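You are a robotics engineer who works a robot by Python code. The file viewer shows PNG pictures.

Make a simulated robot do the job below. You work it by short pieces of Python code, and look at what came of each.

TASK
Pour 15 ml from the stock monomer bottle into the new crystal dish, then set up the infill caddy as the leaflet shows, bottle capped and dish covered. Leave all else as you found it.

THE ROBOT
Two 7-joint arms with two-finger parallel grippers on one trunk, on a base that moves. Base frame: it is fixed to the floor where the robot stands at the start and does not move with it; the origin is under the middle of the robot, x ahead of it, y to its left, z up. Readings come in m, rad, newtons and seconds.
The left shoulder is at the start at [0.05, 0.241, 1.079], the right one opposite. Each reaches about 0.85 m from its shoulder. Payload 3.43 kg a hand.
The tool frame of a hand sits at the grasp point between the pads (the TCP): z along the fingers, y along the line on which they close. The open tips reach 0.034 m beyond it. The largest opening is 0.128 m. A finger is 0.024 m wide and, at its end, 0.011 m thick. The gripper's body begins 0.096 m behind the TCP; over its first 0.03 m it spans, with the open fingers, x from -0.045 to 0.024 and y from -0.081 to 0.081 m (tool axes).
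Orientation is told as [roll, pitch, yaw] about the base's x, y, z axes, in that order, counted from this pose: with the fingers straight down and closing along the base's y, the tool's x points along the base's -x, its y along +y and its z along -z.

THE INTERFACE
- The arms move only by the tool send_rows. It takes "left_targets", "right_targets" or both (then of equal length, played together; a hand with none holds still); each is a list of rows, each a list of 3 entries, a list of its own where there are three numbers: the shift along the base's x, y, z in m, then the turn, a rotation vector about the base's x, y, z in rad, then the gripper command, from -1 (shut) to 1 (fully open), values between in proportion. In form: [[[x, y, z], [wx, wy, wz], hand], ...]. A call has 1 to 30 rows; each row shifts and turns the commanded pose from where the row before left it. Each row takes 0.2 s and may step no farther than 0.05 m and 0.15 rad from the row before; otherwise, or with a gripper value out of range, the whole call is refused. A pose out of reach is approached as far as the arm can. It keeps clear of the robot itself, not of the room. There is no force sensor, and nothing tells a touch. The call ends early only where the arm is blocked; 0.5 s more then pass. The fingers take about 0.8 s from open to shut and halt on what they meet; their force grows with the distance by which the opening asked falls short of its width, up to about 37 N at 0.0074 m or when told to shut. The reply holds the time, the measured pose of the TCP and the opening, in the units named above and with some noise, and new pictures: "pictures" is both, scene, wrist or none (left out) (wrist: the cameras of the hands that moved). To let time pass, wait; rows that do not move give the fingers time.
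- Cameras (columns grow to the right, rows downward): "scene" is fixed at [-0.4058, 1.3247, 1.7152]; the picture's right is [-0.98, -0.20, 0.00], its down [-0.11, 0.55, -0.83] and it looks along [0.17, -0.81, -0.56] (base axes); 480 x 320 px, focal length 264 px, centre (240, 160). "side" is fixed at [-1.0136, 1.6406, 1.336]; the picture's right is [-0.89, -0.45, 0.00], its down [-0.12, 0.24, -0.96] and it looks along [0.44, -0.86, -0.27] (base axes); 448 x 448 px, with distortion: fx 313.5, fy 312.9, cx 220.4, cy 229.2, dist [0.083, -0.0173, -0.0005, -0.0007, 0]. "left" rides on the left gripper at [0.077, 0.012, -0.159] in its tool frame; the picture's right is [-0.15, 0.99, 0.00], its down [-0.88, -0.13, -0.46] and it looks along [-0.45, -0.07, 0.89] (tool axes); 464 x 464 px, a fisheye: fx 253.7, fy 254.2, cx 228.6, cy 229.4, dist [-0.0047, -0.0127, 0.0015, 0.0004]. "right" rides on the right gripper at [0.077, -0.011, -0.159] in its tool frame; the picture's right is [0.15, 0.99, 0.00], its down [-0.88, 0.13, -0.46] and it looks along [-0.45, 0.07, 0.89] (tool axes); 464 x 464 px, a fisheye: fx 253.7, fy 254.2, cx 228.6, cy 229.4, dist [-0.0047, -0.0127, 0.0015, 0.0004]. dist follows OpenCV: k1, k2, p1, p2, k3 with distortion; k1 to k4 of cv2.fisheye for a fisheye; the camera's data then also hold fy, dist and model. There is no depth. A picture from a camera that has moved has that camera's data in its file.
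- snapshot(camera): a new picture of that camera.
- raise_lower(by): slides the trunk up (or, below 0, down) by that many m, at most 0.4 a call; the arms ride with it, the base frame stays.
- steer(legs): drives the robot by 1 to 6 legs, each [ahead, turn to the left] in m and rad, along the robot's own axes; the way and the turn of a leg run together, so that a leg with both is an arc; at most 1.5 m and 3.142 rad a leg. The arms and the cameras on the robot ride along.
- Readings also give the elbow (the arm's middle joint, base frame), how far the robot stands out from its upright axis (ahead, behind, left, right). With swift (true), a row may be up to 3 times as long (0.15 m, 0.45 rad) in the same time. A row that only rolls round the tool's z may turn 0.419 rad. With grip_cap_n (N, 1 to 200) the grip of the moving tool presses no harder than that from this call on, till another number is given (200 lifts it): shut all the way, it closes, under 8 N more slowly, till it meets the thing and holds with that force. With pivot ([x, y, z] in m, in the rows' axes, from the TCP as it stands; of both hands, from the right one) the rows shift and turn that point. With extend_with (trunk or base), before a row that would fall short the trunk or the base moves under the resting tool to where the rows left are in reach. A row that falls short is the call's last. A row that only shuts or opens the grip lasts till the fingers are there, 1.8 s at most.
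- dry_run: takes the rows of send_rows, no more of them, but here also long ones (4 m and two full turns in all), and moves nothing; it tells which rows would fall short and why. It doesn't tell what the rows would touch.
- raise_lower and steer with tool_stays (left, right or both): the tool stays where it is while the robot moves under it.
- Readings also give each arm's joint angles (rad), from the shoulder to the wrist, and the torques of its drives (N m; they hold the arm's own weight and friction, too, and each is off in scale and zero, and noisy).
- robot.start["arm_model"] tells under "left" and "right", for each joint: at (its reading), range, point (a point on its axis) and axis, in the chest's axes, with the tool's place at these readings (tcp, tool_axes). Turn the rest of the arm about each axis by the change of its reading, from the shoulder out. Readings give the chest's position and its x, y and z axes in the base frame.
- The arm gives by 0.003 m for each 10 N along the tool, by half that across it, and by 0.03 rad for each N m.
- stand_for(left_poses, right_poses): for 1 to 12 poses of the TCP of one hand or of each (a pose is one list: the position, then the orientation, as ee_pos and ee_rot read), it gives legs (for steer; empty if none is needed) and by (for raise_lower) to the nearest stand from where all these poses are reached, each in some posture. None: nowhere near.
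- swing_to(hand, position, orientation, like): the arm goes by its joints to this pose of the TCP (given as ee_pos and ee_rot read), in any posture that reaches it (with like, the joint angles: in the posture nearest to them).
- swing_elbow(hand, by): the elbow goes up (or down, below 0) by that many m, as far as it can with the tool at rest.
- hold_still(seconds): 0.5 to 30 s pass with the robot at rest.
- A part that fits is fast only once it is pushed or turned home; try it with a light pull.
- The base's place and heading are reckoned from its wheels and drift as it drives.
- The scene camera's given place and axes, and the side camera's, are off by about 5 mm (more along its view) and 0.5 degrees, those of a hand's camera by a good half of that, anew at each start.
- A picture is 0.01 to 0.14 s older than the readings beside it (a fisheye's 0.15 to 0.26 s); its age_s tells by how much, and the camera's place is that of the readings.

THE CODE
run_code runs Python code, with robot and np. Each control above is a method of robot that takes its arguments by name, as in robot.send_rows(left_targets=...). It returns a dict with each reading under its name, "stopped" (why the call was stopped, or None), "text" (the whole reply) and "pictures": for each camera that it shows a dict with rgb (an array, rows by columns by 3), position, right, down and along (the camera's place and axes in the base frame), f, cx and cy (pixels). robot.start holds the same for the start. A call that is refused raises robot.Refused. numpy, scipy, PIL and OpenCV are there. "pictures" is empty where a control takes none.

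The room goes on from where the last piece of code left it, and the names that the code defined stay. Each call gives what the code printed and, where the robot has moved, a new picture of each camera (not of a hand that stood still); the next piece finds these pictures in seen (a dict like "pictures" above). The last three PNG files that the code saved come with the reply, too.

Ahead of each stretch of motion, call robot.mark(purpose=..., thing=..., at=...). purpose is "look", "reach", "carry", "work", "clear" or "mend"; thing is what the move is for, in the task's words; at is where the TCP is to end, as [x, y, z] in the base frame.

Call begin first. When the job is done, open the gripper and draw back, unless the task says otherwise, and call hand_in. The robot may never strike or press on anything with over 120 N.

Request:
begin()

```text
The code runs in /workdir/runs/start0.
t: 0.0
left_ee_pos: [0.3063, 0.3951, 1.0976]
left_ee_rot: [0.0, 0.0, -0.001]
left_finger_gap: 0.1278
left_joint angles: [0.176, 2.112, 0.319, 1.88, 2.26, -1.829, 0.443]
left_joint torques: [4.84, 8.58, 5.17, -3.16, 0.07, 0.06, 0.05]
left_elbow: [0.0407, 0.5049, 1.2446]
right_ee_pos: [0.3704, 0.0462, 1.0971]
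right_ee_rot: [0.0, 0.0, 0.001]
right_finger_gap: 0.128
right_joint angles: [1.951, -0.009, -1.176, 1.354, 1.892, -2.011, 1.511]
right_joint torques: [13.38, 2.85, 5.59, -0.97, 0.0, 0.04, 0.06]
right_elbow: [0.335, -0.2197, 1.2002]
trunk travel left (down, up): [-0.25, 0.151]
robot x, y, heading: [-0.0001, 0.0025, 0.001]
stands out: [0.415, 0.28, 0.576, 0.298]
chest position: [0.0005, -0.0006, 1.0786]
chest axes: [[1.0, 0.0, 0.0], [0.0, 1.0, 0.0], [0.0, 0.0, 1.0]]
at 0 s; pictures: scene, right, left, side
```

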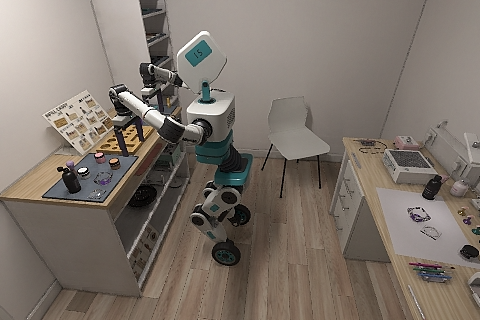

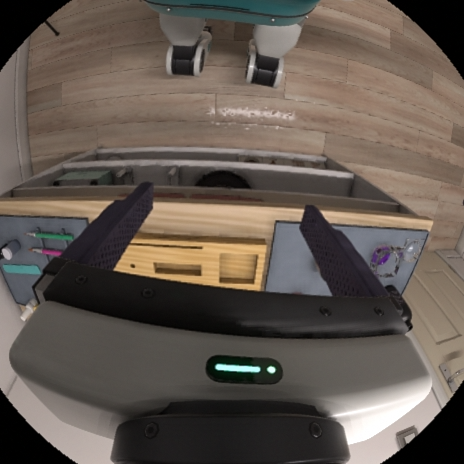

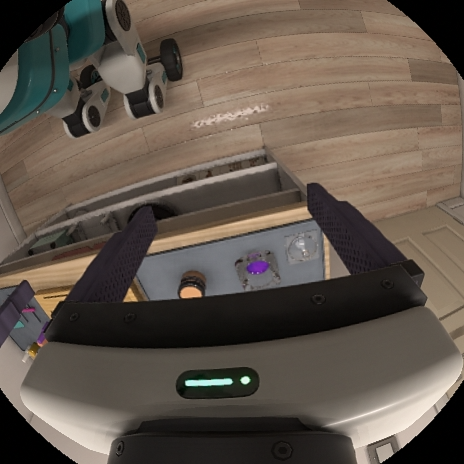

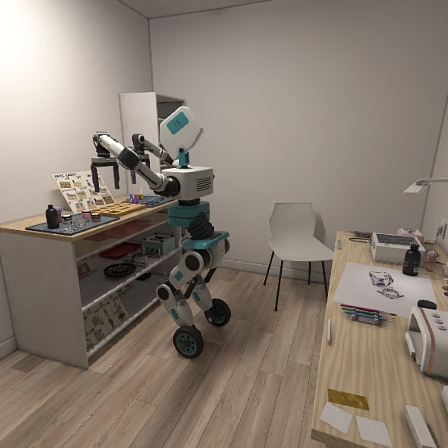

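```python
from PIL import Image
import cv2, json
S=robot.start
print(S.keys())
for k,v in S['pictures'].items():
    print(k,{a:(b if a!='rgb' else b.shape) for a,b in v.items()})
print(S['arm_model'])
def crop(p,box,s,name):
    im=Image.fromarray(p['rgb'] if isinstance(p,dict) else p).crop(box)
    im=im.resize((int(im.width*s),int(im.height*s)),Image.LANCZOS); im.save(name)
crop(S['pictures']['scene'],(10,70,190,220),6,'a.png')
crop(S['pictures']['side'],(10,150,190,260),6,'b.png')
crop(S['pictures']['left'],(120,200,350,320),5,'c.png')
```

```text
dict_keys(['stopped', 'text', 't', 'left_ee_pos', 'left_ee_rot', 'left_finger_gap', 'left_joint angles', 'left_joint torques', 'left_elbow', 'right_ee_pos', 'right_ee_rot', 'right_finger_gap', 'right_joint angles', 'right_joint torques', 'right_elbow', 'trunk travel left (down, up)', 'robot x, y, heading', 'stands out', 'chest position', 'chest axes', 'pictures', 'arm_model'])
scene {'position': array([-0.4058,  1.3247,  1.7152]), 'right': array([-0.979 , -0.2037,  0.    ]), 'down': array([-0.1145,  0.5501, -0.8272]), 'along': array([ 0.1685, -0.8099, -0.5619]), 'f': 263.9, 'cx': 240.0, 'cy': 160.0, 'age_s': 0.048, 'rgb': (320, 480, 3)}
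right {'position': array([0.2917, 0.034 , 1.2558]), 'right': array([-1.468e-01,  9.891e-01,  2.000e-04]), 'down': array([0.8809, 0.1307, 0.4547]), 'along': array([ 0.4498,  0.067 , -0.8906]), 'f': 253.7, 'cx': 228.6, 'cy': 229.4, 'fy': 254.2, 'dist': array([-0.0047, -0.0127,  0.0015,  0.0004]), 'model': 'fisheye', 'age_s': 0.171, 'rgb': (464, 464, 3)}
left {'position': array([0.2283, 0.4051, 1.2556]), 'right': array([ 0.1474,  0.9891, -0.0017]), 'down': array([ 0.8812, -0.1305,  0.4544]), 'along': array([ 0.4492, -0.0686, -0.8907]), 'f': 253.7, 'cx': 228.6, 'cy': 229.4, 'fy': 254.2, 'dist': array([-0.0047, -0.0127,  0.0015,  0.0004]), 'model': 'fisheye', 'age_s': 0.176, 'rgb': (464, 464, 3)}
side {'position': array([-1.0136,  1.6406,  1.336 ]), 'right': array([-0.8919, -0.4522,  0.    ]), 'down': array([-0.123 ,  0.2426, -0.9623]), 'along': array([ 0.4351, -0.8583, -0.272 ]), 'f': 313.5, 'cx': 220.4, 'cy': 229.2, 'fy': 312.9, 'dist': array([ 0.083 , -0.0173, -0.0005, -0.0007,  0.    ]), 'model': 'radial', 'age_s': 0.044, 'rgb': (448, 448, 3)}
{'left': {'at': [0.17575, 2.11272, 0.3187, 1.88042, 2.26003, -1.82893, 0.44331], 'range': [[-1.15192, 2.96706], [-0.40143, 2.56563], [-2.56563, 2.56563], [0.03491, 2.51327], [-2.86234, 2.86234], [-2.00713, 2.00713], [-3.00197, 3.00197]], 'point': [[0.05, 0.1768, 0.0], [0.05, 0.2412, 0.0], [0.0416, 0.3208, 0.0472], [0.0398, 0.5035, 0.166], [0.1273, 0.479, 0.2028], [0.3055, 0.3944, 0.2549], [0.3055, 0.3944, 0.1999]], 'axis': [[0.0, -1.0, 0.0], [0.9846, 0.0, 0.1749], [0.0902, -0.8567, -0.5078], [0.4508, 0.4898, -0.7462], [-0.8733, 0.4149, -0.2553], [-0.4292, -0.9032, 0.0002], [0.0001, 0.0001, 1.0]], 'slides': [False, False, False, False, False, False, False], 'tcp': [0.3055, 0.3943, 0.0189], 'tool_axes': [[-1.0, 0.0003, 0.0001], [0.0003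, 1.0, -0.0001], [-0.0001, -0.0001, -1.0]]}, 'right': {'at': [1.95041, -0.0096, -1.17635, 1.3535, 1.89194, -2.0101, 1.51215], 'range': [[-1.15192, 2.96706], [-0.40143, 2.56563], [-2.56563, 2.56563], [0.03491, 2.51327], [-2.86234, 2.86234], [-2.00713, 2.00713], [-3.00197, 3.00197]], 'point': [[0.05, -0.1767, 0.0], [0.05, -0.2411, 0.0], [0.1364, -0.2403, 0.0345], [0.3349, -0.2197, 0.122], [0.3588, -0.1368, 0.1685], [0.3696, 0.0475, 0.2552], [0.3696, 0.0475, 0.2002]], 'axis': [[0.0, -1.0, 0.0], [0.3706, 0.0, -0.9288], [0.9288, 0.0096, 0.3706], [-0.3387, -0.3843, 0.8588], [0.0531, 0.9035, 0.4252], [0.9983, -0.0587, 0.0], [0.0, 0.0, -1.0]], 'slides': [False, False, False, False, False, False, False], 'tcp': [0.3696, 0.0475, 0.0192], 'tool_axes': [[-1.0, 0.0001, 0.0], [0.0001, 1.0, 0.0], [0.0, 0.0, -1.0]]}}
at 0 s; pictures: a.png, b.png, c.png
```

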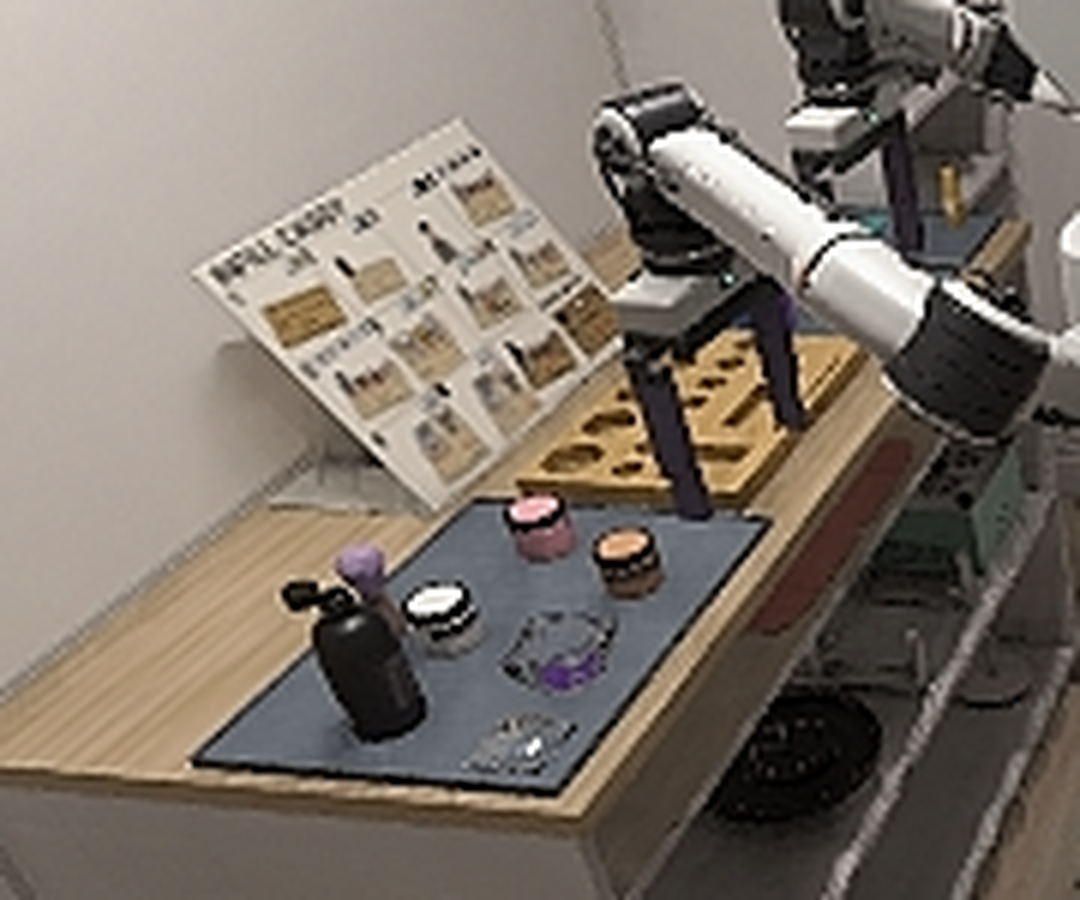

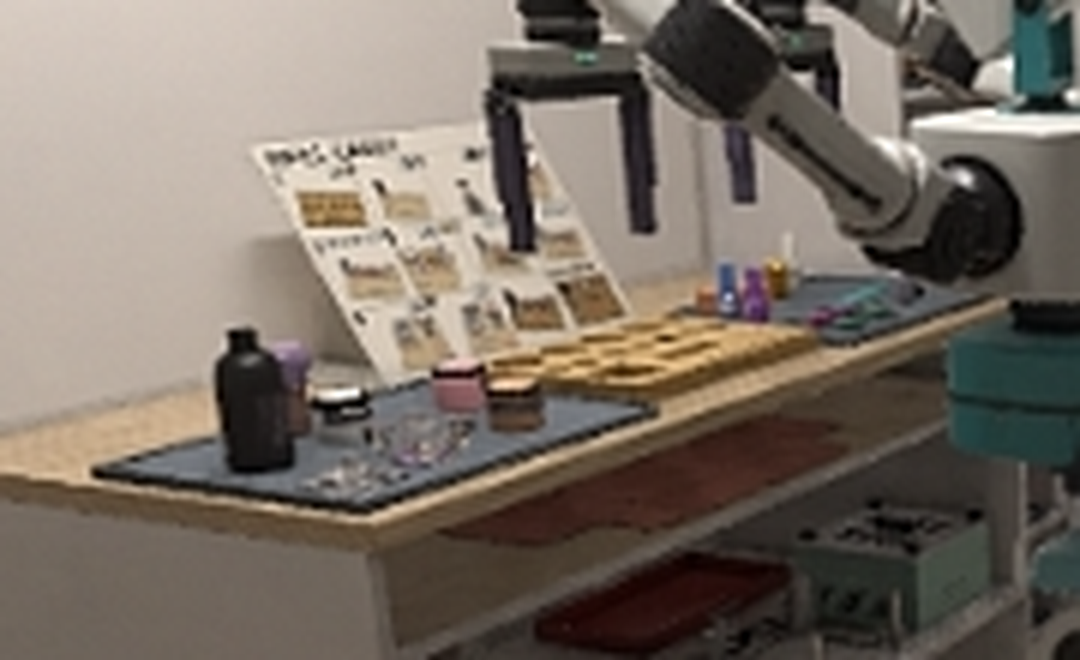

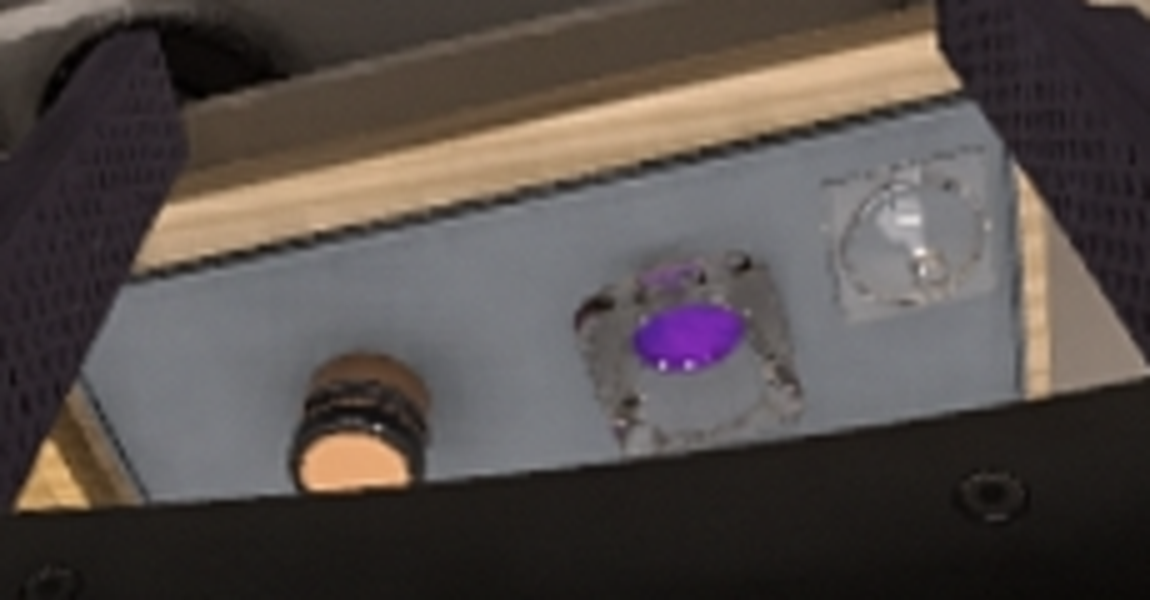

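```python
from scipy.spatial.transform import Rotation as Rot
def Rc(p): 
    return np.array([p['right'],p['down'],p['along']]).T
def Kof(p): return np.array([[p['f'],0,p['cx']],[0,p.get('fy',p['f']),p['cy']],[0,0,1.]])
def ray(p,uv):
    u,v=uv
    m=p.get('model')
    x=(u-p['cx'])/p['f']; y=(v-p['cy'])/p.get('fy',p['f'])
    if m=='fisheye':
        td=np.hypot(x,y); k=p['dist']; t=td
        for _ in range(20):
            t=td/(1+k[0]*t**2+k[1]*t**4+k[2]*t**6+k[3]*t**8)
        s=np.sin(t)/max(td,1e-9); d=np.array([x*s,y*s,np.cos(t)])
    elif m=='radial':
        q=cv2.undistortPoints(np.array([[[u,v]]],float),Kof(p),np.array(p['dist']))[0,0]; d=np.array([q[0],q[1],1])
    else: d=np.array([x,y,1])
    d=Rc(p)@d
    return d/np.linalg.norm(d)
def proj(p,P):
    P=np.asarray(P,float); sh=P.shape[:-1]
    c=(P.reshape(-1,3)-p['position'])@Rc(p)
    m=p.get('model')
    if m=='fisheye':
        r=np.hypot(c[:,0],c[:,1]); t=np.arctan2(r,c[:,2]); k=p['dist']
        td=t*(1+k[0]*t**2+k[1]*t**4+k[2]*t**6+k[3]*t**8)
        x=c[:,0]/np.maximum(r,1e-9)*td; y=c[:,1]/np.maximum(r,1e-9)*td
    else:
        x=c[:,0]/c[:,2]; y=c[:,1]/c[:,2]
        if m=='radial':
            k1,k2,p1,p2,k3=p['dist']; r2=x*x+y*y; s=1+k1*r2+k2*r2**2+k3*r2**3
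            x,y=x*s+2*p1*x*y+p2*(r2+2*x*x), y*s+p1*(r2+2*y*y)+2*p2*x*y
    return np.stack([x*p['f']+p['cx'],y*p.get('fy',p['f'])+p['cy']],-1).reshape(sh+(2,))
def onz(p,uv,z):
    d=ray(p,uv); return p['position']+d*(z-p['position'][2])/d[2]
def tri(*obs):
    A=np.zeros((3,3)); b=np.zeros(3)
    for p,uv in obs:
        d=ray(p,uv); M=np.eye(3)-np.outer(d,d); A+=M; b+=M@p['position']
    X=np.linalg.solve(A,b)
    return X,[np.round(proj(p,X)-np.array(uv),1) for p,uv in obs]
np.set_printoptions(precision=4,suppress=True,linewidth=150)
P0=S['pictures']
def cs(box,s,pt): return (box[0]+pt[0]/s-0.5,box[1]+pt[1]/s-0.5)
A=lambda *pt:(P0['scene'],cs((10,70),6,pt)); B=lambda *pt:(P0['side'],cs((10,150),6,pt)); C=lambda *pt:(P0['left'],cs((120,200),5,pt))
print('orange lid',tri(A(625,545),B(515,385),C(355,465)))
print('mat corner nearL',tri(A(558,792),B(365,512)))
print('mat corner nearR',tri(A(772,520),B(660,410),C(70,365)))
print('mat far L',tri(A(192,765),B(92,472)))
print('pink',tri(A(535,508),B(458,365)))
print('white',tri(A(437,600),B(340,393)))
print('bottle top',tri(A(335,598),B(241,330)))
print('purple top',tri(A(360,558),B(290,345)))
print('leaf TL',tri(A(190,272),B(248,145)))
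print('leaf BL',tri(A(438,513),B(385,385)))
print('lid',tri(A(525,745),B(350,478),C(915,235)))
def ortho(p,xr,yr,z,res=0.001,name=None):
    xs=np.arange(xr[1],xr[0],-res); ys=np.arange(yr[1],yr[0],-res)
    Y,X=np.meshgrid(ys,xs); uv=proj(p,np.stack([X,Y,np.full_like(X,z)],-1)).astype(np.float32)
    im=cv2.remap(p['rgb'],uv[...,0],uv[...,1],cv2.INTER_CUBIC)
    if name: Image.fromarray(im).save(name)
    return im
crop(P0['right'],(0,190,464,330),3,'a.png')
```

```text
orange lid (array([0.5276, 0.2886, 0.8967]), [array([-1. , -0.3]), array([0.8, 0.1]), array([ 0.4, -1.2])])
mat corner nearL (array([0.4224, 0.5553, 0.8488]), [array([-0.7,  0.4]), array([ 0.7, -0.2])])
mat corner nearR (array([0.4824, 0.1538, 0.8466]), [array([-3.2, -0.7]), array([-0.8,  0. ]), array([-6., -9.])])
mat far L (array([0.7201, 0.596 , 0.8578]), [array([-1. ,  0.5]), array([ 1. , -0.2])])
pink (array([0.6312, 0.2672, 0.9052]), [array([-0.7,  0.4]), array([ 0.7, -0.2])])
white (array([0.6195, 0.4153, 0.9064]), [array([-0.7,  0.4]), array([ 0.7, -0.2])])
bottle top (array([0.5922, 0.5239, 0.9905]), [array([-0.8,  0.5]), array([ 0.8, -0.2])])
purple top (array([0.6677, 0.4256, 0.9512]), [array([-0.6,  0.4]), array([ 0.6, -0.2])])
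leaf TL (array([0.9104, 0.2624, 1.1177]), [array([-0.7,  0.4]), array([ 0.7, -0.2])])
leaf BL (array([0.7711, 0.244 , 0.8646]), [array([-1. ,  0.6]), array([ 1.1, -0.3])])
lid (array([0.487 , 0.5113, 0.8549]), [array([-1.6, -0.6]), array([1.8, 0.8]), array([ 1.9, -0.2])])
at 0 s; pictures: a.png
```

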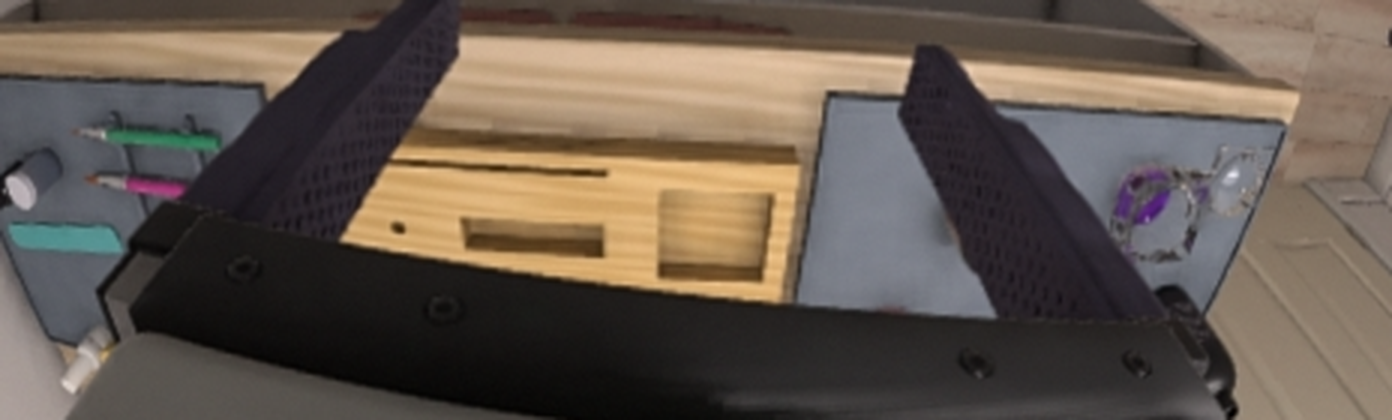

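```python
ims=[ortho(P0[k],(0.35,1.0),(-0.75,0.7),0.853,0.00125) for k in ['scene','right','left']]
Image.fromarray(np.vstack(ims)).save('a.png')
def Rtool(rpy):
    return Rot.from_euler('xyz',rpy).as_matrix()@np.diag([-1.,1,-1])
def rpy_of(R): return Rot.from_matrix(R@np.diag([-1.,1,-1])).as_euler('xyz')
print(Rtool([0,-0.9,0]))
r=robot.dry_run(right_targets=[[[0.36,0.0,0.04],[0,-0.9,0],1]])
print(r['text'])
```

```text
[[-0.6216  0.      0.7833]
 [ 0.      1.      0.    ]
 [-0.7833  0.     -0.6216]]
right hand would fall short: row 1 (row 1: the arm would meet the robot's body; short by 0.011 m and 0.035 rad; the last pose is in reach with the trunk moved by 0.05 m; with extend_with the robot looks for a place from which the rows are in reach)
at 0 s; pictures: scene, side, a.png
```

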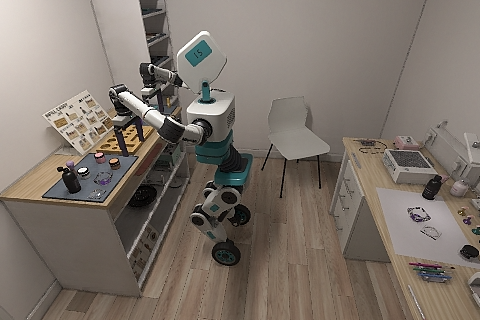

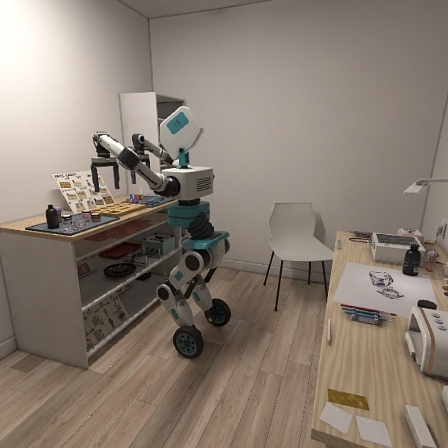

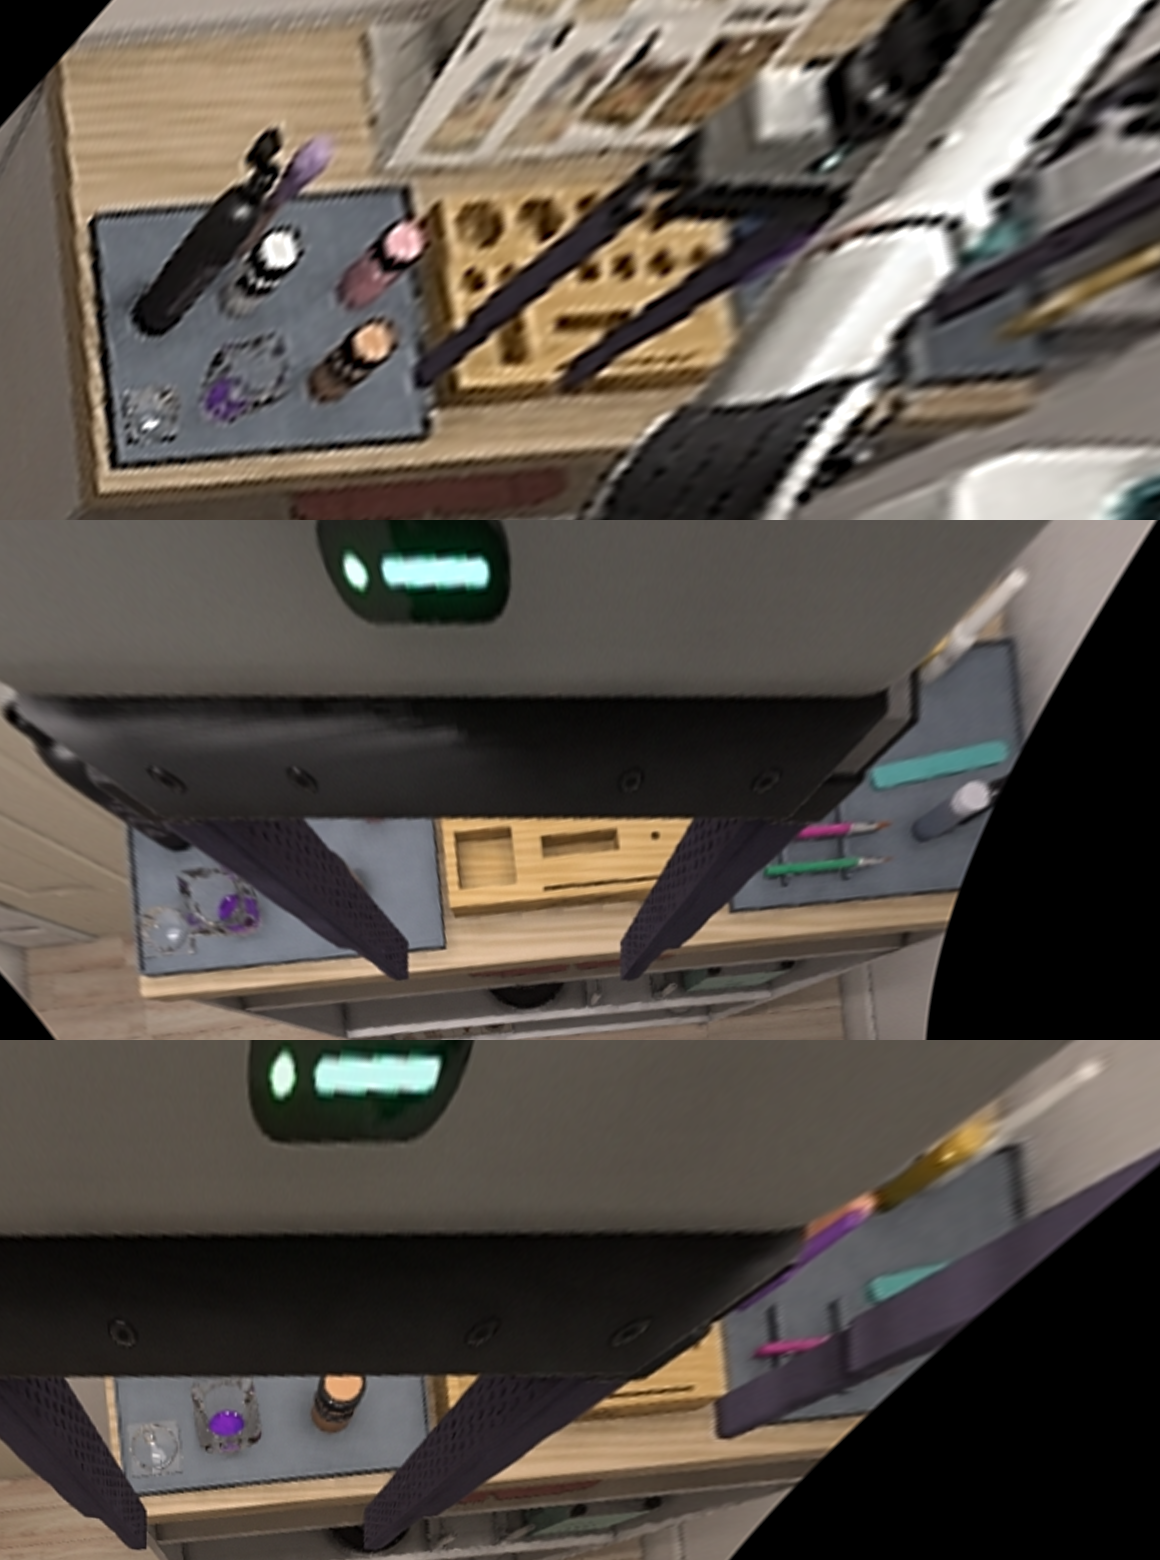

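```python
last=S
def upd(r):
    global last
    last=r; return r
def pose(h,r=None):
    r=r or last
    return np.array(r[h+'_ee_pos']),Rtool(r[h+'_ee_rot'])
cmd={h:list(pose(h))+[1.0] for h in ['left','right']}
def rows_between(p0,R0,p1,R1,g0,g1,step=0.04,astep=0.13,n=None):
    rv=Rot.from_matrix(R1@R0.T).as_rotvec(); d=np.array(p1)-p0
    n=n or max(1,int(np.ceil(max(np.linalg.norm(d)/step,np.linalg.norm(rv)/astep))))
    return [[(d/n).tolist(),(rv/n).tolist(),float(g0+(g1-g0)*(i+1)/n)] for i in range(n)]
def camof(h,p,R):
    c={'right':[0.077,-0.011,-0.159],'left':[0.077,0.012,-0.159]}[h]
    P=P0[h]; p0,R0=pose(h,S)
    q=dict(P); q['position']=p+R@(R0.T@(P['position']-p0))
    for k in ['right','down','along']: q[k]=R@R0.T@P[k]
    return q
leaf=np.array([[0.91,0.262,1.118],[0.771,0.244,0.865],[0.81,-0.17,0.865],[0.95,-0.15,1.118]])
for p,rpy in [((0.72,0.02,1.12),(0,-0.9,0.1)),((0.74,0.03,1.12),(0,-0.9,0.1)),((0.74,0.03,1.10),(0,-0.9,0.1)),((0.76,0.03,1.10),(0,-1.0,0.1))]:
    R=Rtool(rpy)
    r=robot.dry_run(right_targets=rows_between(*cmd['right'][:2],p,R,1,1))
    q=camof('right',np.array(p),R)
    print(r['text'],q['position'],proj(q,leaf).round().tolist())
```

```text
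every row is in reach [ 0.5488 -0.0094  1.157 ] [[345.0, 268.0], [378.0, 99.0], [113.0, 54.0], [99.0, 237.0]]
every row is in reach [0.5688 0.0006 1.157 ] [[348.0, 267.0], [381.0, 90.0], [105.0, 45.0], [90.0, 234.0]]
every row is in reach [0.5688 0.0006 1.137 ] [[347.0, 279.0], [384.0, 99.0], [100.0, 53.0], [88.0, 247.0]]
every row is in reach [0.586  0.0004 1.1195] [[355.0, 268.0], [400.0, 82.0], [93.0, 30.0], [85.0, 234.0]]
at 0 s; pictures: scene, side
```

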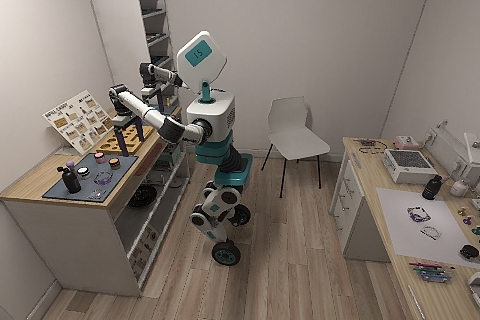

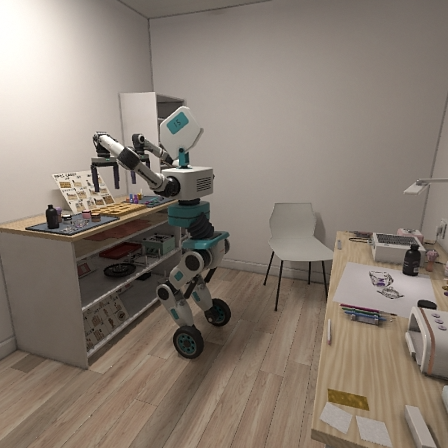

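```python
pics={}
def go(h,wps,pictures='wrist',step=0.04,astep=0.13,dry=False,**kw):
    """wps: list of (p,R,g[,n])"""
    p0,R0,g0=cmd[h]; rows=[]
    for w in wps:
        p,R,g=w[:3]; p=p0 if p is None else np.array(p,float); R=R0 if R is None else R; g=g0 if g is None else g
        rows+=rows_between(p0,R0,p,R,g0,g,step,astep,w[3] if len(w)>3 else None); p0,R0,g0=p,R,g
    if dry:
        return robot.dry_run(**{h+'_targets':rows[:30]})['text']
    for i in range(0,len(rows),30):
        r=upd(robot.send_rows(**{h+'_targets':rows[i:i+30]},pictures=pictures,**kw))
        if r['stopped']: 
            print('STOPPED',r['text']); cmd[h]=list(pose(h))+[g0]; return r
    cmd[h]=[p0,R0,g0]
    pm,Rm=pose(h)
    print(h,'at',pm,'err',((pm-p0)*1000).round(1),'rot err',Rot.from_matrix(Rm@R0.T).as_rotvec().round(3),'gap',r[h+'_finger_gap'],'q',r[h+'_joint angles'],'t',r['t'])
    return r
def snap(h,name=None):
    p=robot.snapshot(camera=h)['pictures'][h]
    if name: pics[name]=p
    return p
Rf=Rtool((0,-1.05,0.1)); pf=np.array([0.775,0.04,1.135])
print(go('right',[(pf,Rf,1)],dry=True))
q=camof('right',pf,Rf); print(proj(q,leaf).round().tolist())
robot.mark(purpose='look',thing='leaflet',at=pf.tolist())
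r=go('right',[((0.62,0.04,1.12),Rtool((0,-0.55,0.06)),1)])
snap('right','caddy1')
r=go('right',[(pf,Rf,1)])
snap('right','leaf1')
print(r['text'])
crop(pics['caddy1']['rgb'][::-1,::-1],(0,100,464,464),2.5,'a.png')
crop(pics['leaf1']['rgb'][::-1,::-1],(0,150,464,464),3,'b.png')
```

```text
every row is in reach
[[359.0, 240.0], [401.0, 52.0], [93.0, 2.0], [80.0, 203.0]]
right at [0.6211 0.0397 1.122 ] err [ 1.1 -0.3  2. ] rot err [0.001 0.    0.001] gap 0.128 q [2.053, -0.106, -1.524, 0.785, 1.504, -1.536, 0.84] t 2.4
right at [0.7685 0.0417 1.1357] err [-6.5  1.7  0.7] rot err [ 0.002  0.029 -0.001] gap 0.128 q [1.906, -0.295, -1.564, 0.307, 1.211, -0.969, 0.634] t 3.6
t: 3.6
left_ee_pos: [0.3062, 0.3949, 1.0977]
left_ee_rot: [0.0, 0.0, -0.001]
left_finger_gap: 0.1278
left_joint angles: [0.176, 2.114, 0.319, 1.88, 2.26, -1.829, 0.443]
left_joint torques: [4.45, 7.96, 5.27, -3.08, 0.09, 0.01, 0.06]
left_elbow: [0.0387, 0.5031, 1.2449]
right_ee_pos: [0.7685, 0.0417, 1.1357]
right_ee_rot: [0.009, -1.021, 0.091]
right_finger_gap: 0.128
right_joint angles: [1.906, -0.295, -1.564, 0.307, 1.211, -0.969, 0.634]
right_joint torques: [17.36, 3.33, 1.8, -0.22, -0.59, 0.87, 0.08]
right_elbow: [0.3219, -0.1318, 1.175]
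right hand out of reach, approached as far as the arm can: row 4 (row 4: the arm would meet the robot's body; short by 0.007 m and 0.017 rad)
right joints allow a turn about the tool's z of: [0.175, -3.665]
trunk travel left (down, up): [-0.25, 0.151]
robot x, y, heading: [-0.0001, 0.0025, 0.001]
stands out: [0.811, 0.28, 0.576, 0.304]
chest position: [0.0004, -0.0008, 1.0784]
chest axes: [[1.0, 0.0, 0.0001], [0.0, 1.0, 0.0003], [-0.0001, -0.0003, 1.0]]
at 4 s; pictures: scene, right, side, a.png, b.png
```

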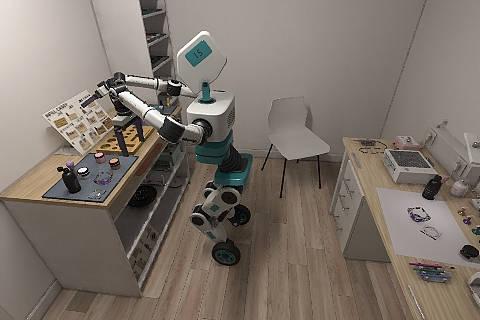

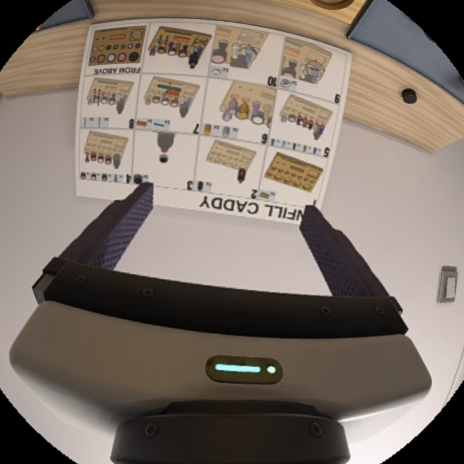

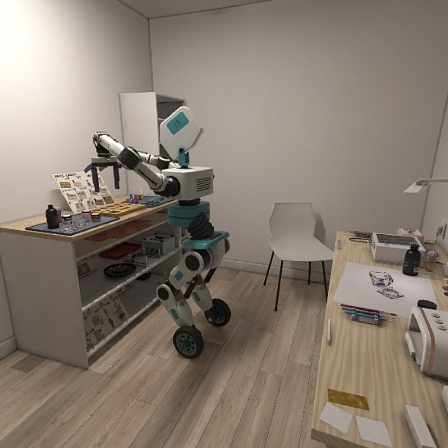

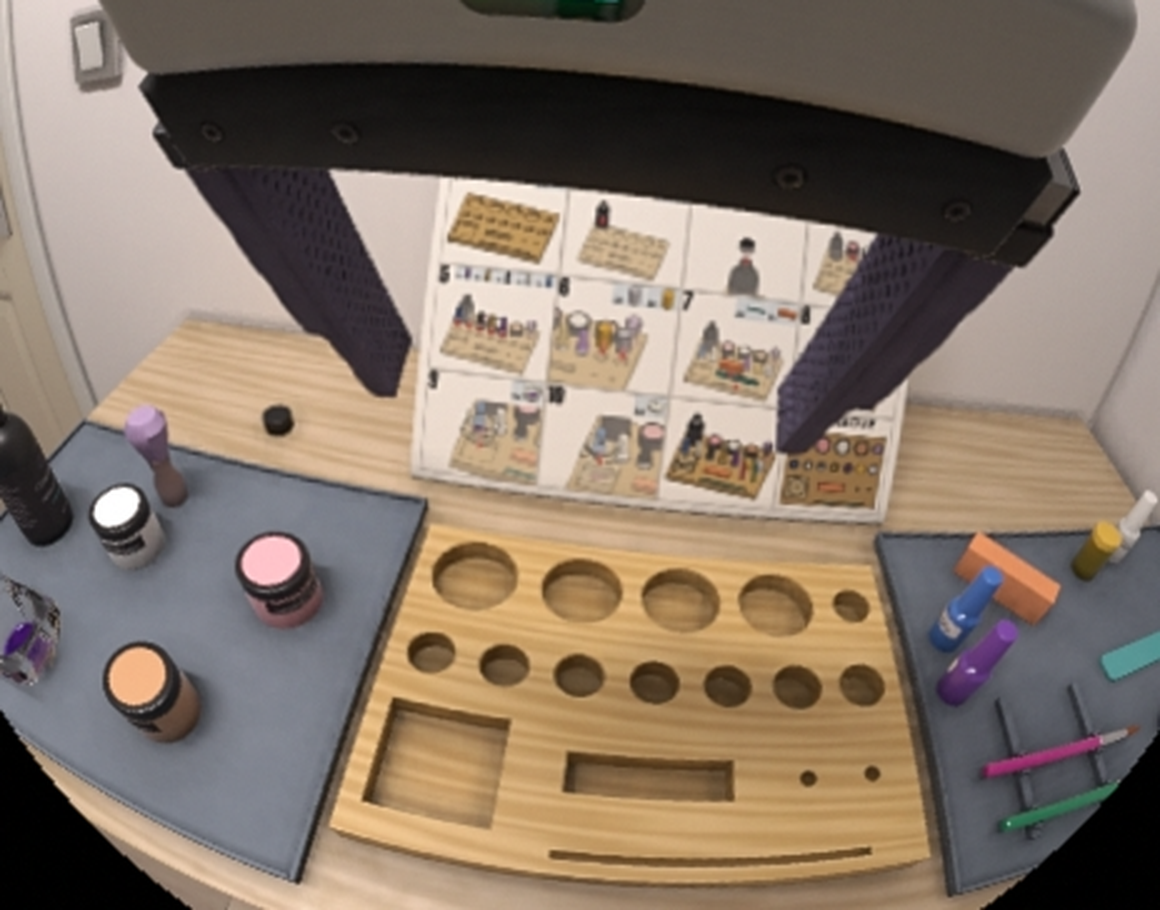

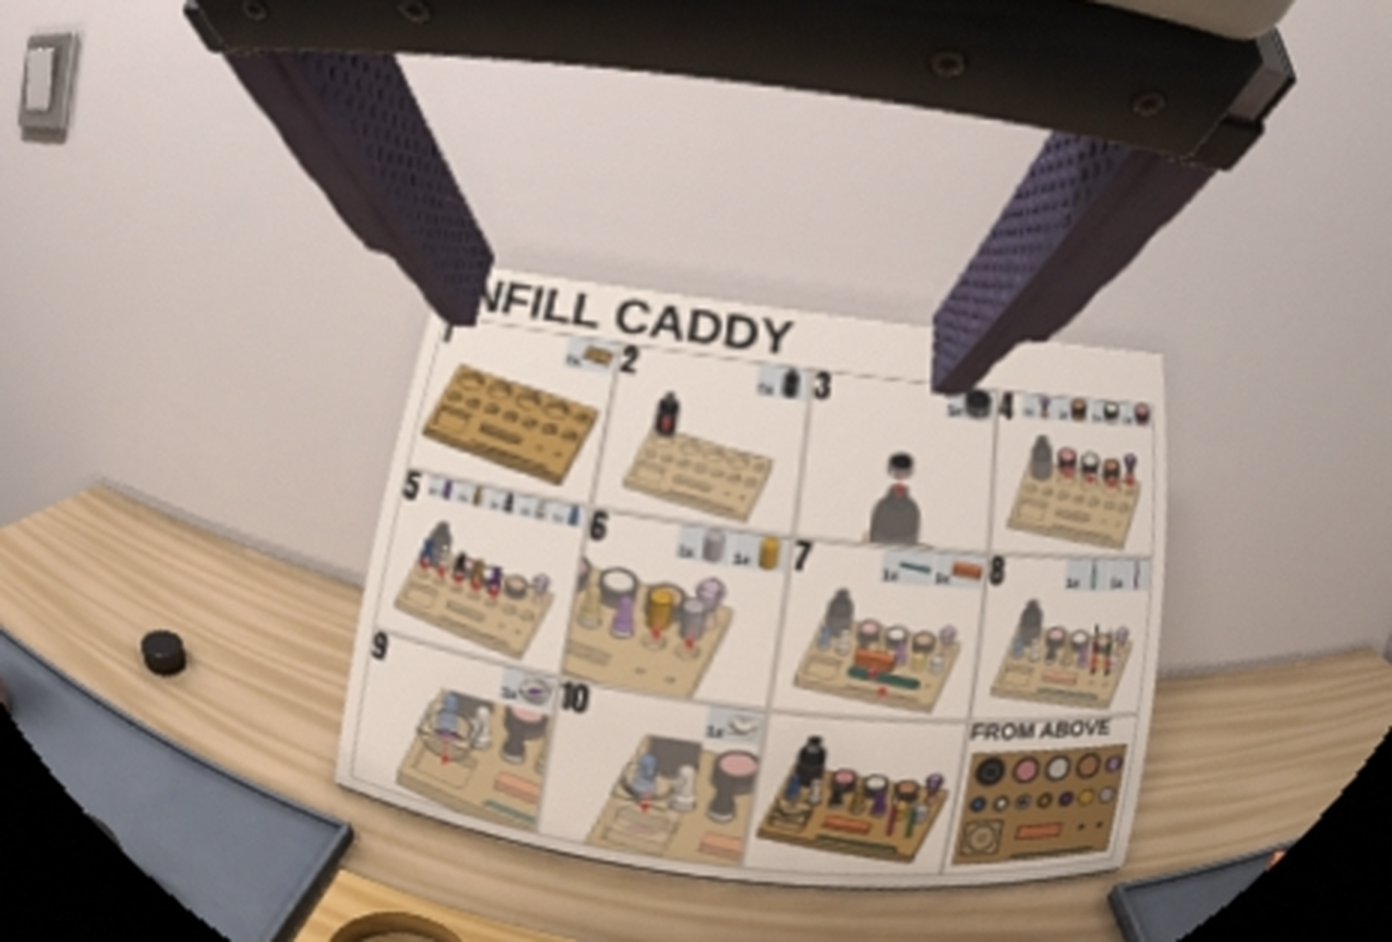

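```python
cmd['right']=list(pose('right'))+[1.0]
def avg(h,n=8,name=None):
    ps=[snap(h) for _ in range(n)]
    p=dict(ps[0]); p['f32']=np.mean([q['rgb'].astype(np.float32) for q in ps],0); p['rgb']=p['f32'].round().astype(np.uint8)
    for k in ['position','right','down','along']: p[k]=np.mean([q[k] for q in ps],0)
    if name: pics[name]=p
    return p
p=avg('right',10,'leaf1')
def flipc(x,y,s=3,y0=150): return (463-(x/s-0.5), 463-(y0+y/s-0.5))
def flipc2(x,y): return flipc(x,y,2.5,100)
BL=tri((p,flipc(337,783)),(pics['caddy1'],flipc2(412,470)))
BR=tri((p,flipc(1123,868)),(pics['caddy1'],flipc2(885,520)))
print(BL,BR)
TL=np.array([0.9104, 0.2624, 1.1177])
ex=BR[0]-BL[0]; ex/=np.linalg.norm(ex); ey=TL-BL[0]; ey-=ex*(ey@ex); ey/=np.linalg.norm(ey)
def plane(p,O,ex,ey,xr,yr,res,name=None,sharp=0):
    xs=np.arange(xr[0],xr[1],res); ys=np.arange(yr[1],yr[0],-res)
    X,Y=np.meshgrid(xs,ys); uv=proj(p,O+X[...,None]*ex+Y[...,None]*ey).astype(np.float32)
    src=p.get('f32',p['rgb'].astype(np.float32))
    if sharp: src=src+sharp*(src-cv2.GaussianBlur(src,(0,0),1.0))
    im=np.clip(cv2.remap(src,uv[...,0],uv[...,1],cv2.INTER_LANCZOS4),0,255).astype(np.uint8)
    if name: Image.fromarray(im).save(name)
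    return im
LO,Lex,Ley=BL[0],ex,ey
plane(p,LO,ex,ey,(-0.01,0.43),(-0.01,0.31),0.0003,'a.png',1.0)
plane(p,LO,ex,ey,(0.2,0.43),(-0.01,0.1),0.00016,'b.png',1.2)
plane(p,LO,ex,ey,(0.0,0.22),(0.08,0.19),0.00016,'c.png',1.2)
```

```text
(array([0.8354, 0.2142, 0.8264]), [array([-0.5, -1.3]), array([0.5, 0.9])]) (array([ 0.9015, -0.2314,  0.7972]), [array([ 0.2, -0.2]), array([-0.2,  0.1])])
at 4 s; pictures: a.png, b.png, c.png
```

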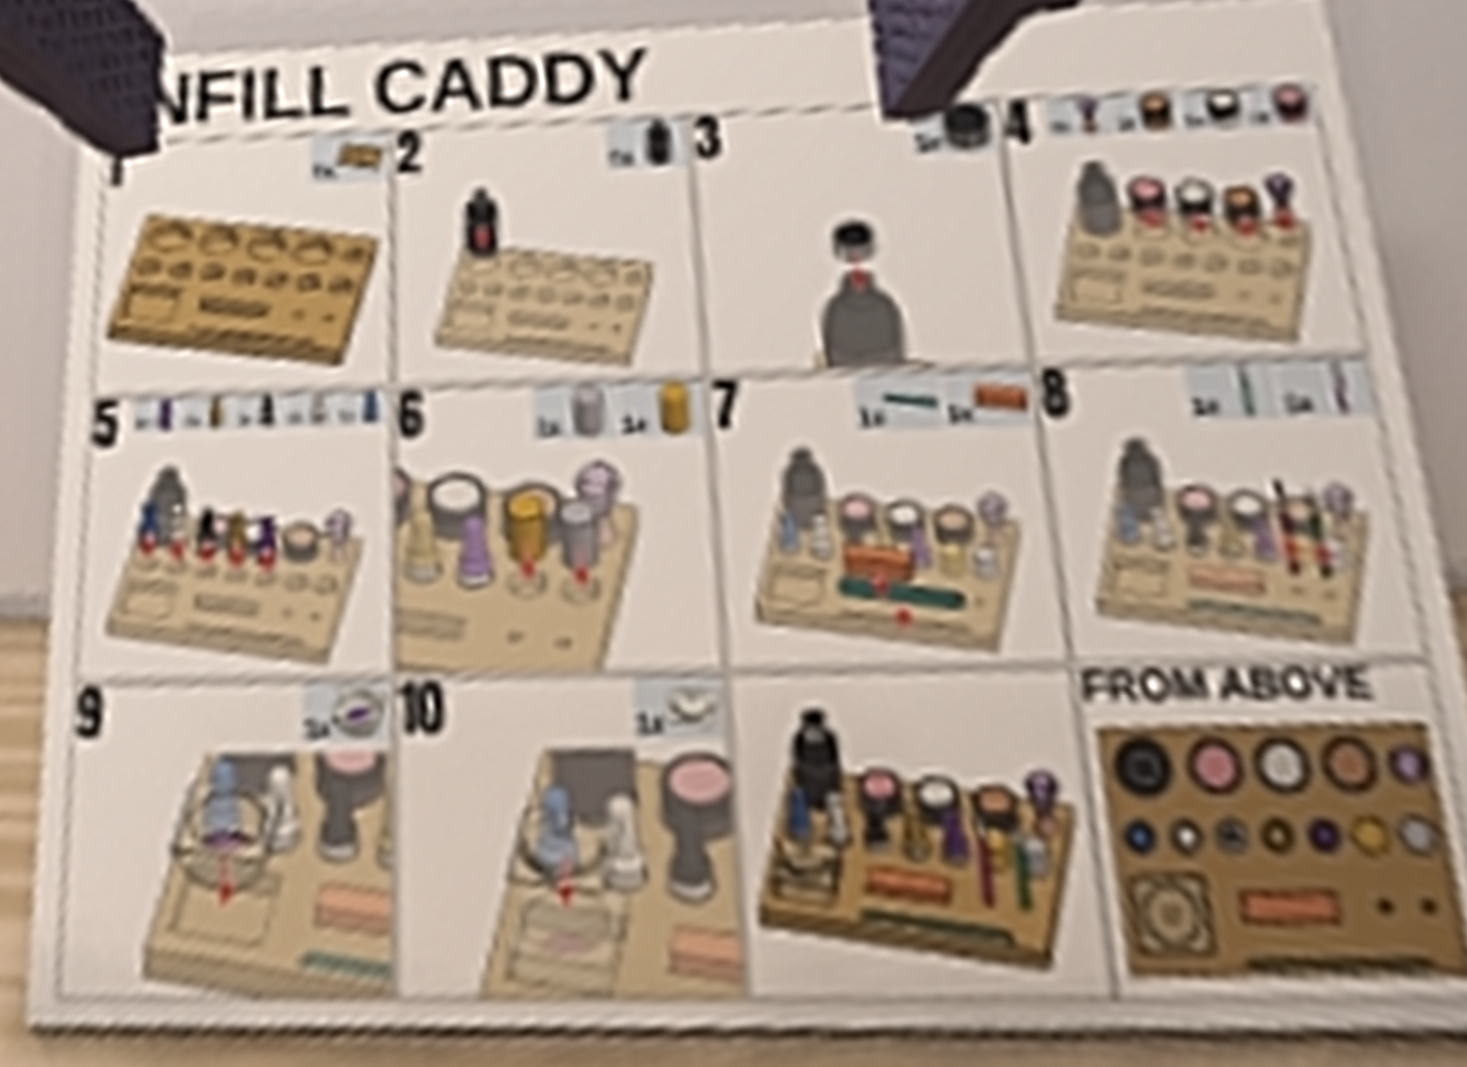

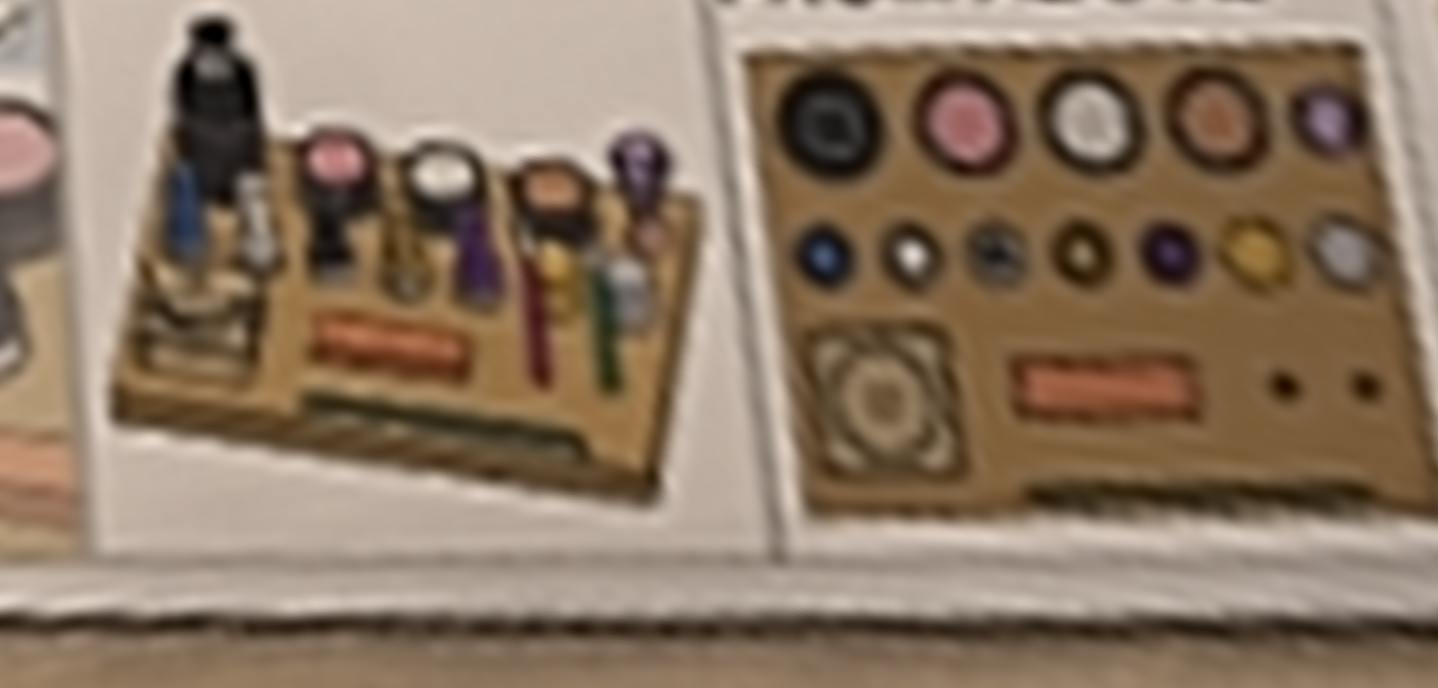

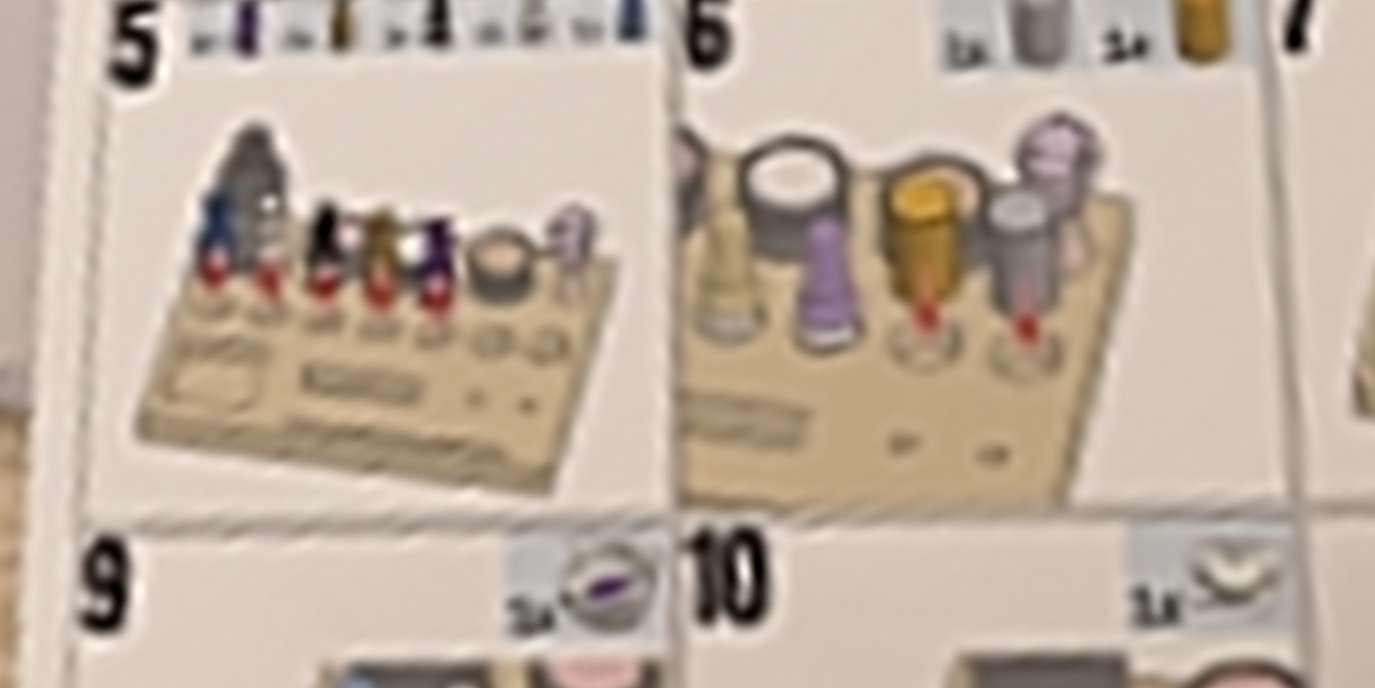

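```python
print(pics['caddy1']['age_s'],pics['leaf1']['age_s'])
c1=pics['caddy1']
D=lambda *pt:(c1,flipc2(*pt)); E=lambda *pt:(P0['right'],cs((0,190),3,pt)); F=lambda *pt:(pics['leaf1'],flipc(*pt))
print('sq near-left',tri(D(362,800),E(775,192)))
print('sq near-right',tri(D(492,827),E(660,190)))
print('rect near-left',tri(D(563,792),E(603,226)))
print('rect near-right',tri(D(732,800),E(462,217)))
print('brush hole',tri(D(808,778),E(398,228)))
print('Lmat near right',tri(D(298,881),E(828,92)))
print('Rmat near left',tri(D(951,894),E(263,85)))
print('Lmat far right',tri(D(427,499),F(352,828),A(477,497)))
print('Rmat far left',tri(D(877,534),F(1112,889)))
print('cap',tri(D(277,413),F(163,645),A(298,590)))
print('wheel',tri((P0['scene'],(226,255)),(P0['side'],(186,343))))
print('knee',tri((P0['scene'],(197,218)),(P0['side'],(163,294))))
ortho(c1,(0.4,0.95),(-0.6,0.6),0.872,0.0008,'a.png')
crop(P0['scene'],(150,20,280,280),4,'b.png')
```

```text
0.18 0.186
sq near-left (array([0.545 , 0.1308, 0.8417]), [array([-1.1, -0.7]), array([0.8, 0.4])])
sq near-right (array([0.5535, 0.0564, 0.8422]), [array([-0.8, -0.4]), array([0.6, 0.2])])
rect near-left (array([0.5847, 0.0228, 0.8459]), [array([-0.9, -0.3]), array([0.7, 0.2])])
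rect near-right (array([ 0.5963, -0.0746,  0.8419]), [array([-0.4, -0.1]), array([0.3, 0. ])])
brush hole (array([ 0.6148, -0.1224,  0.8415]), [array([-0.5,  0. ]), array([ 0.4, -0. ])])
Lmat near right (array([0.4801, 0.155 , 0.8187]), [array([-1.1, -0.7]), array([0.9, 0.4])])
Rmat near left (array([ 0.5299, -0.2345,  0.818 ]), [array([ 0.4, -0.1]), array([-0.3,  0.1])])
Lmat far right (array([0.7878, 0.1763, 0.8475]), [array([-0.7,  0.3]), array([ 1.2, -5.4]), array([-1.4, -0.6])])
Rmat far left (array([ 0.8914, -0.2254,  0.7872]), [array([-0.3,  0.3]), array([ 0.4, -0.4])])
cap (array([0.8403, 0.3546, 0.8488]), [array([-0.5,  0.4]), array([ 1.3, -3.5]), array([-1.2, -0.7])])
wheel (array([-0.0726,  0.2323,  0.1396]), [array([-1.,  1.]), array([ 1.4, -0.9])])
knee (array([0.1385, 0.1646, 0.3884]), [array([-1.,  1.]), array([ 1.3, -0.8])])
at 4 s; pictures: a.png, b.png
```

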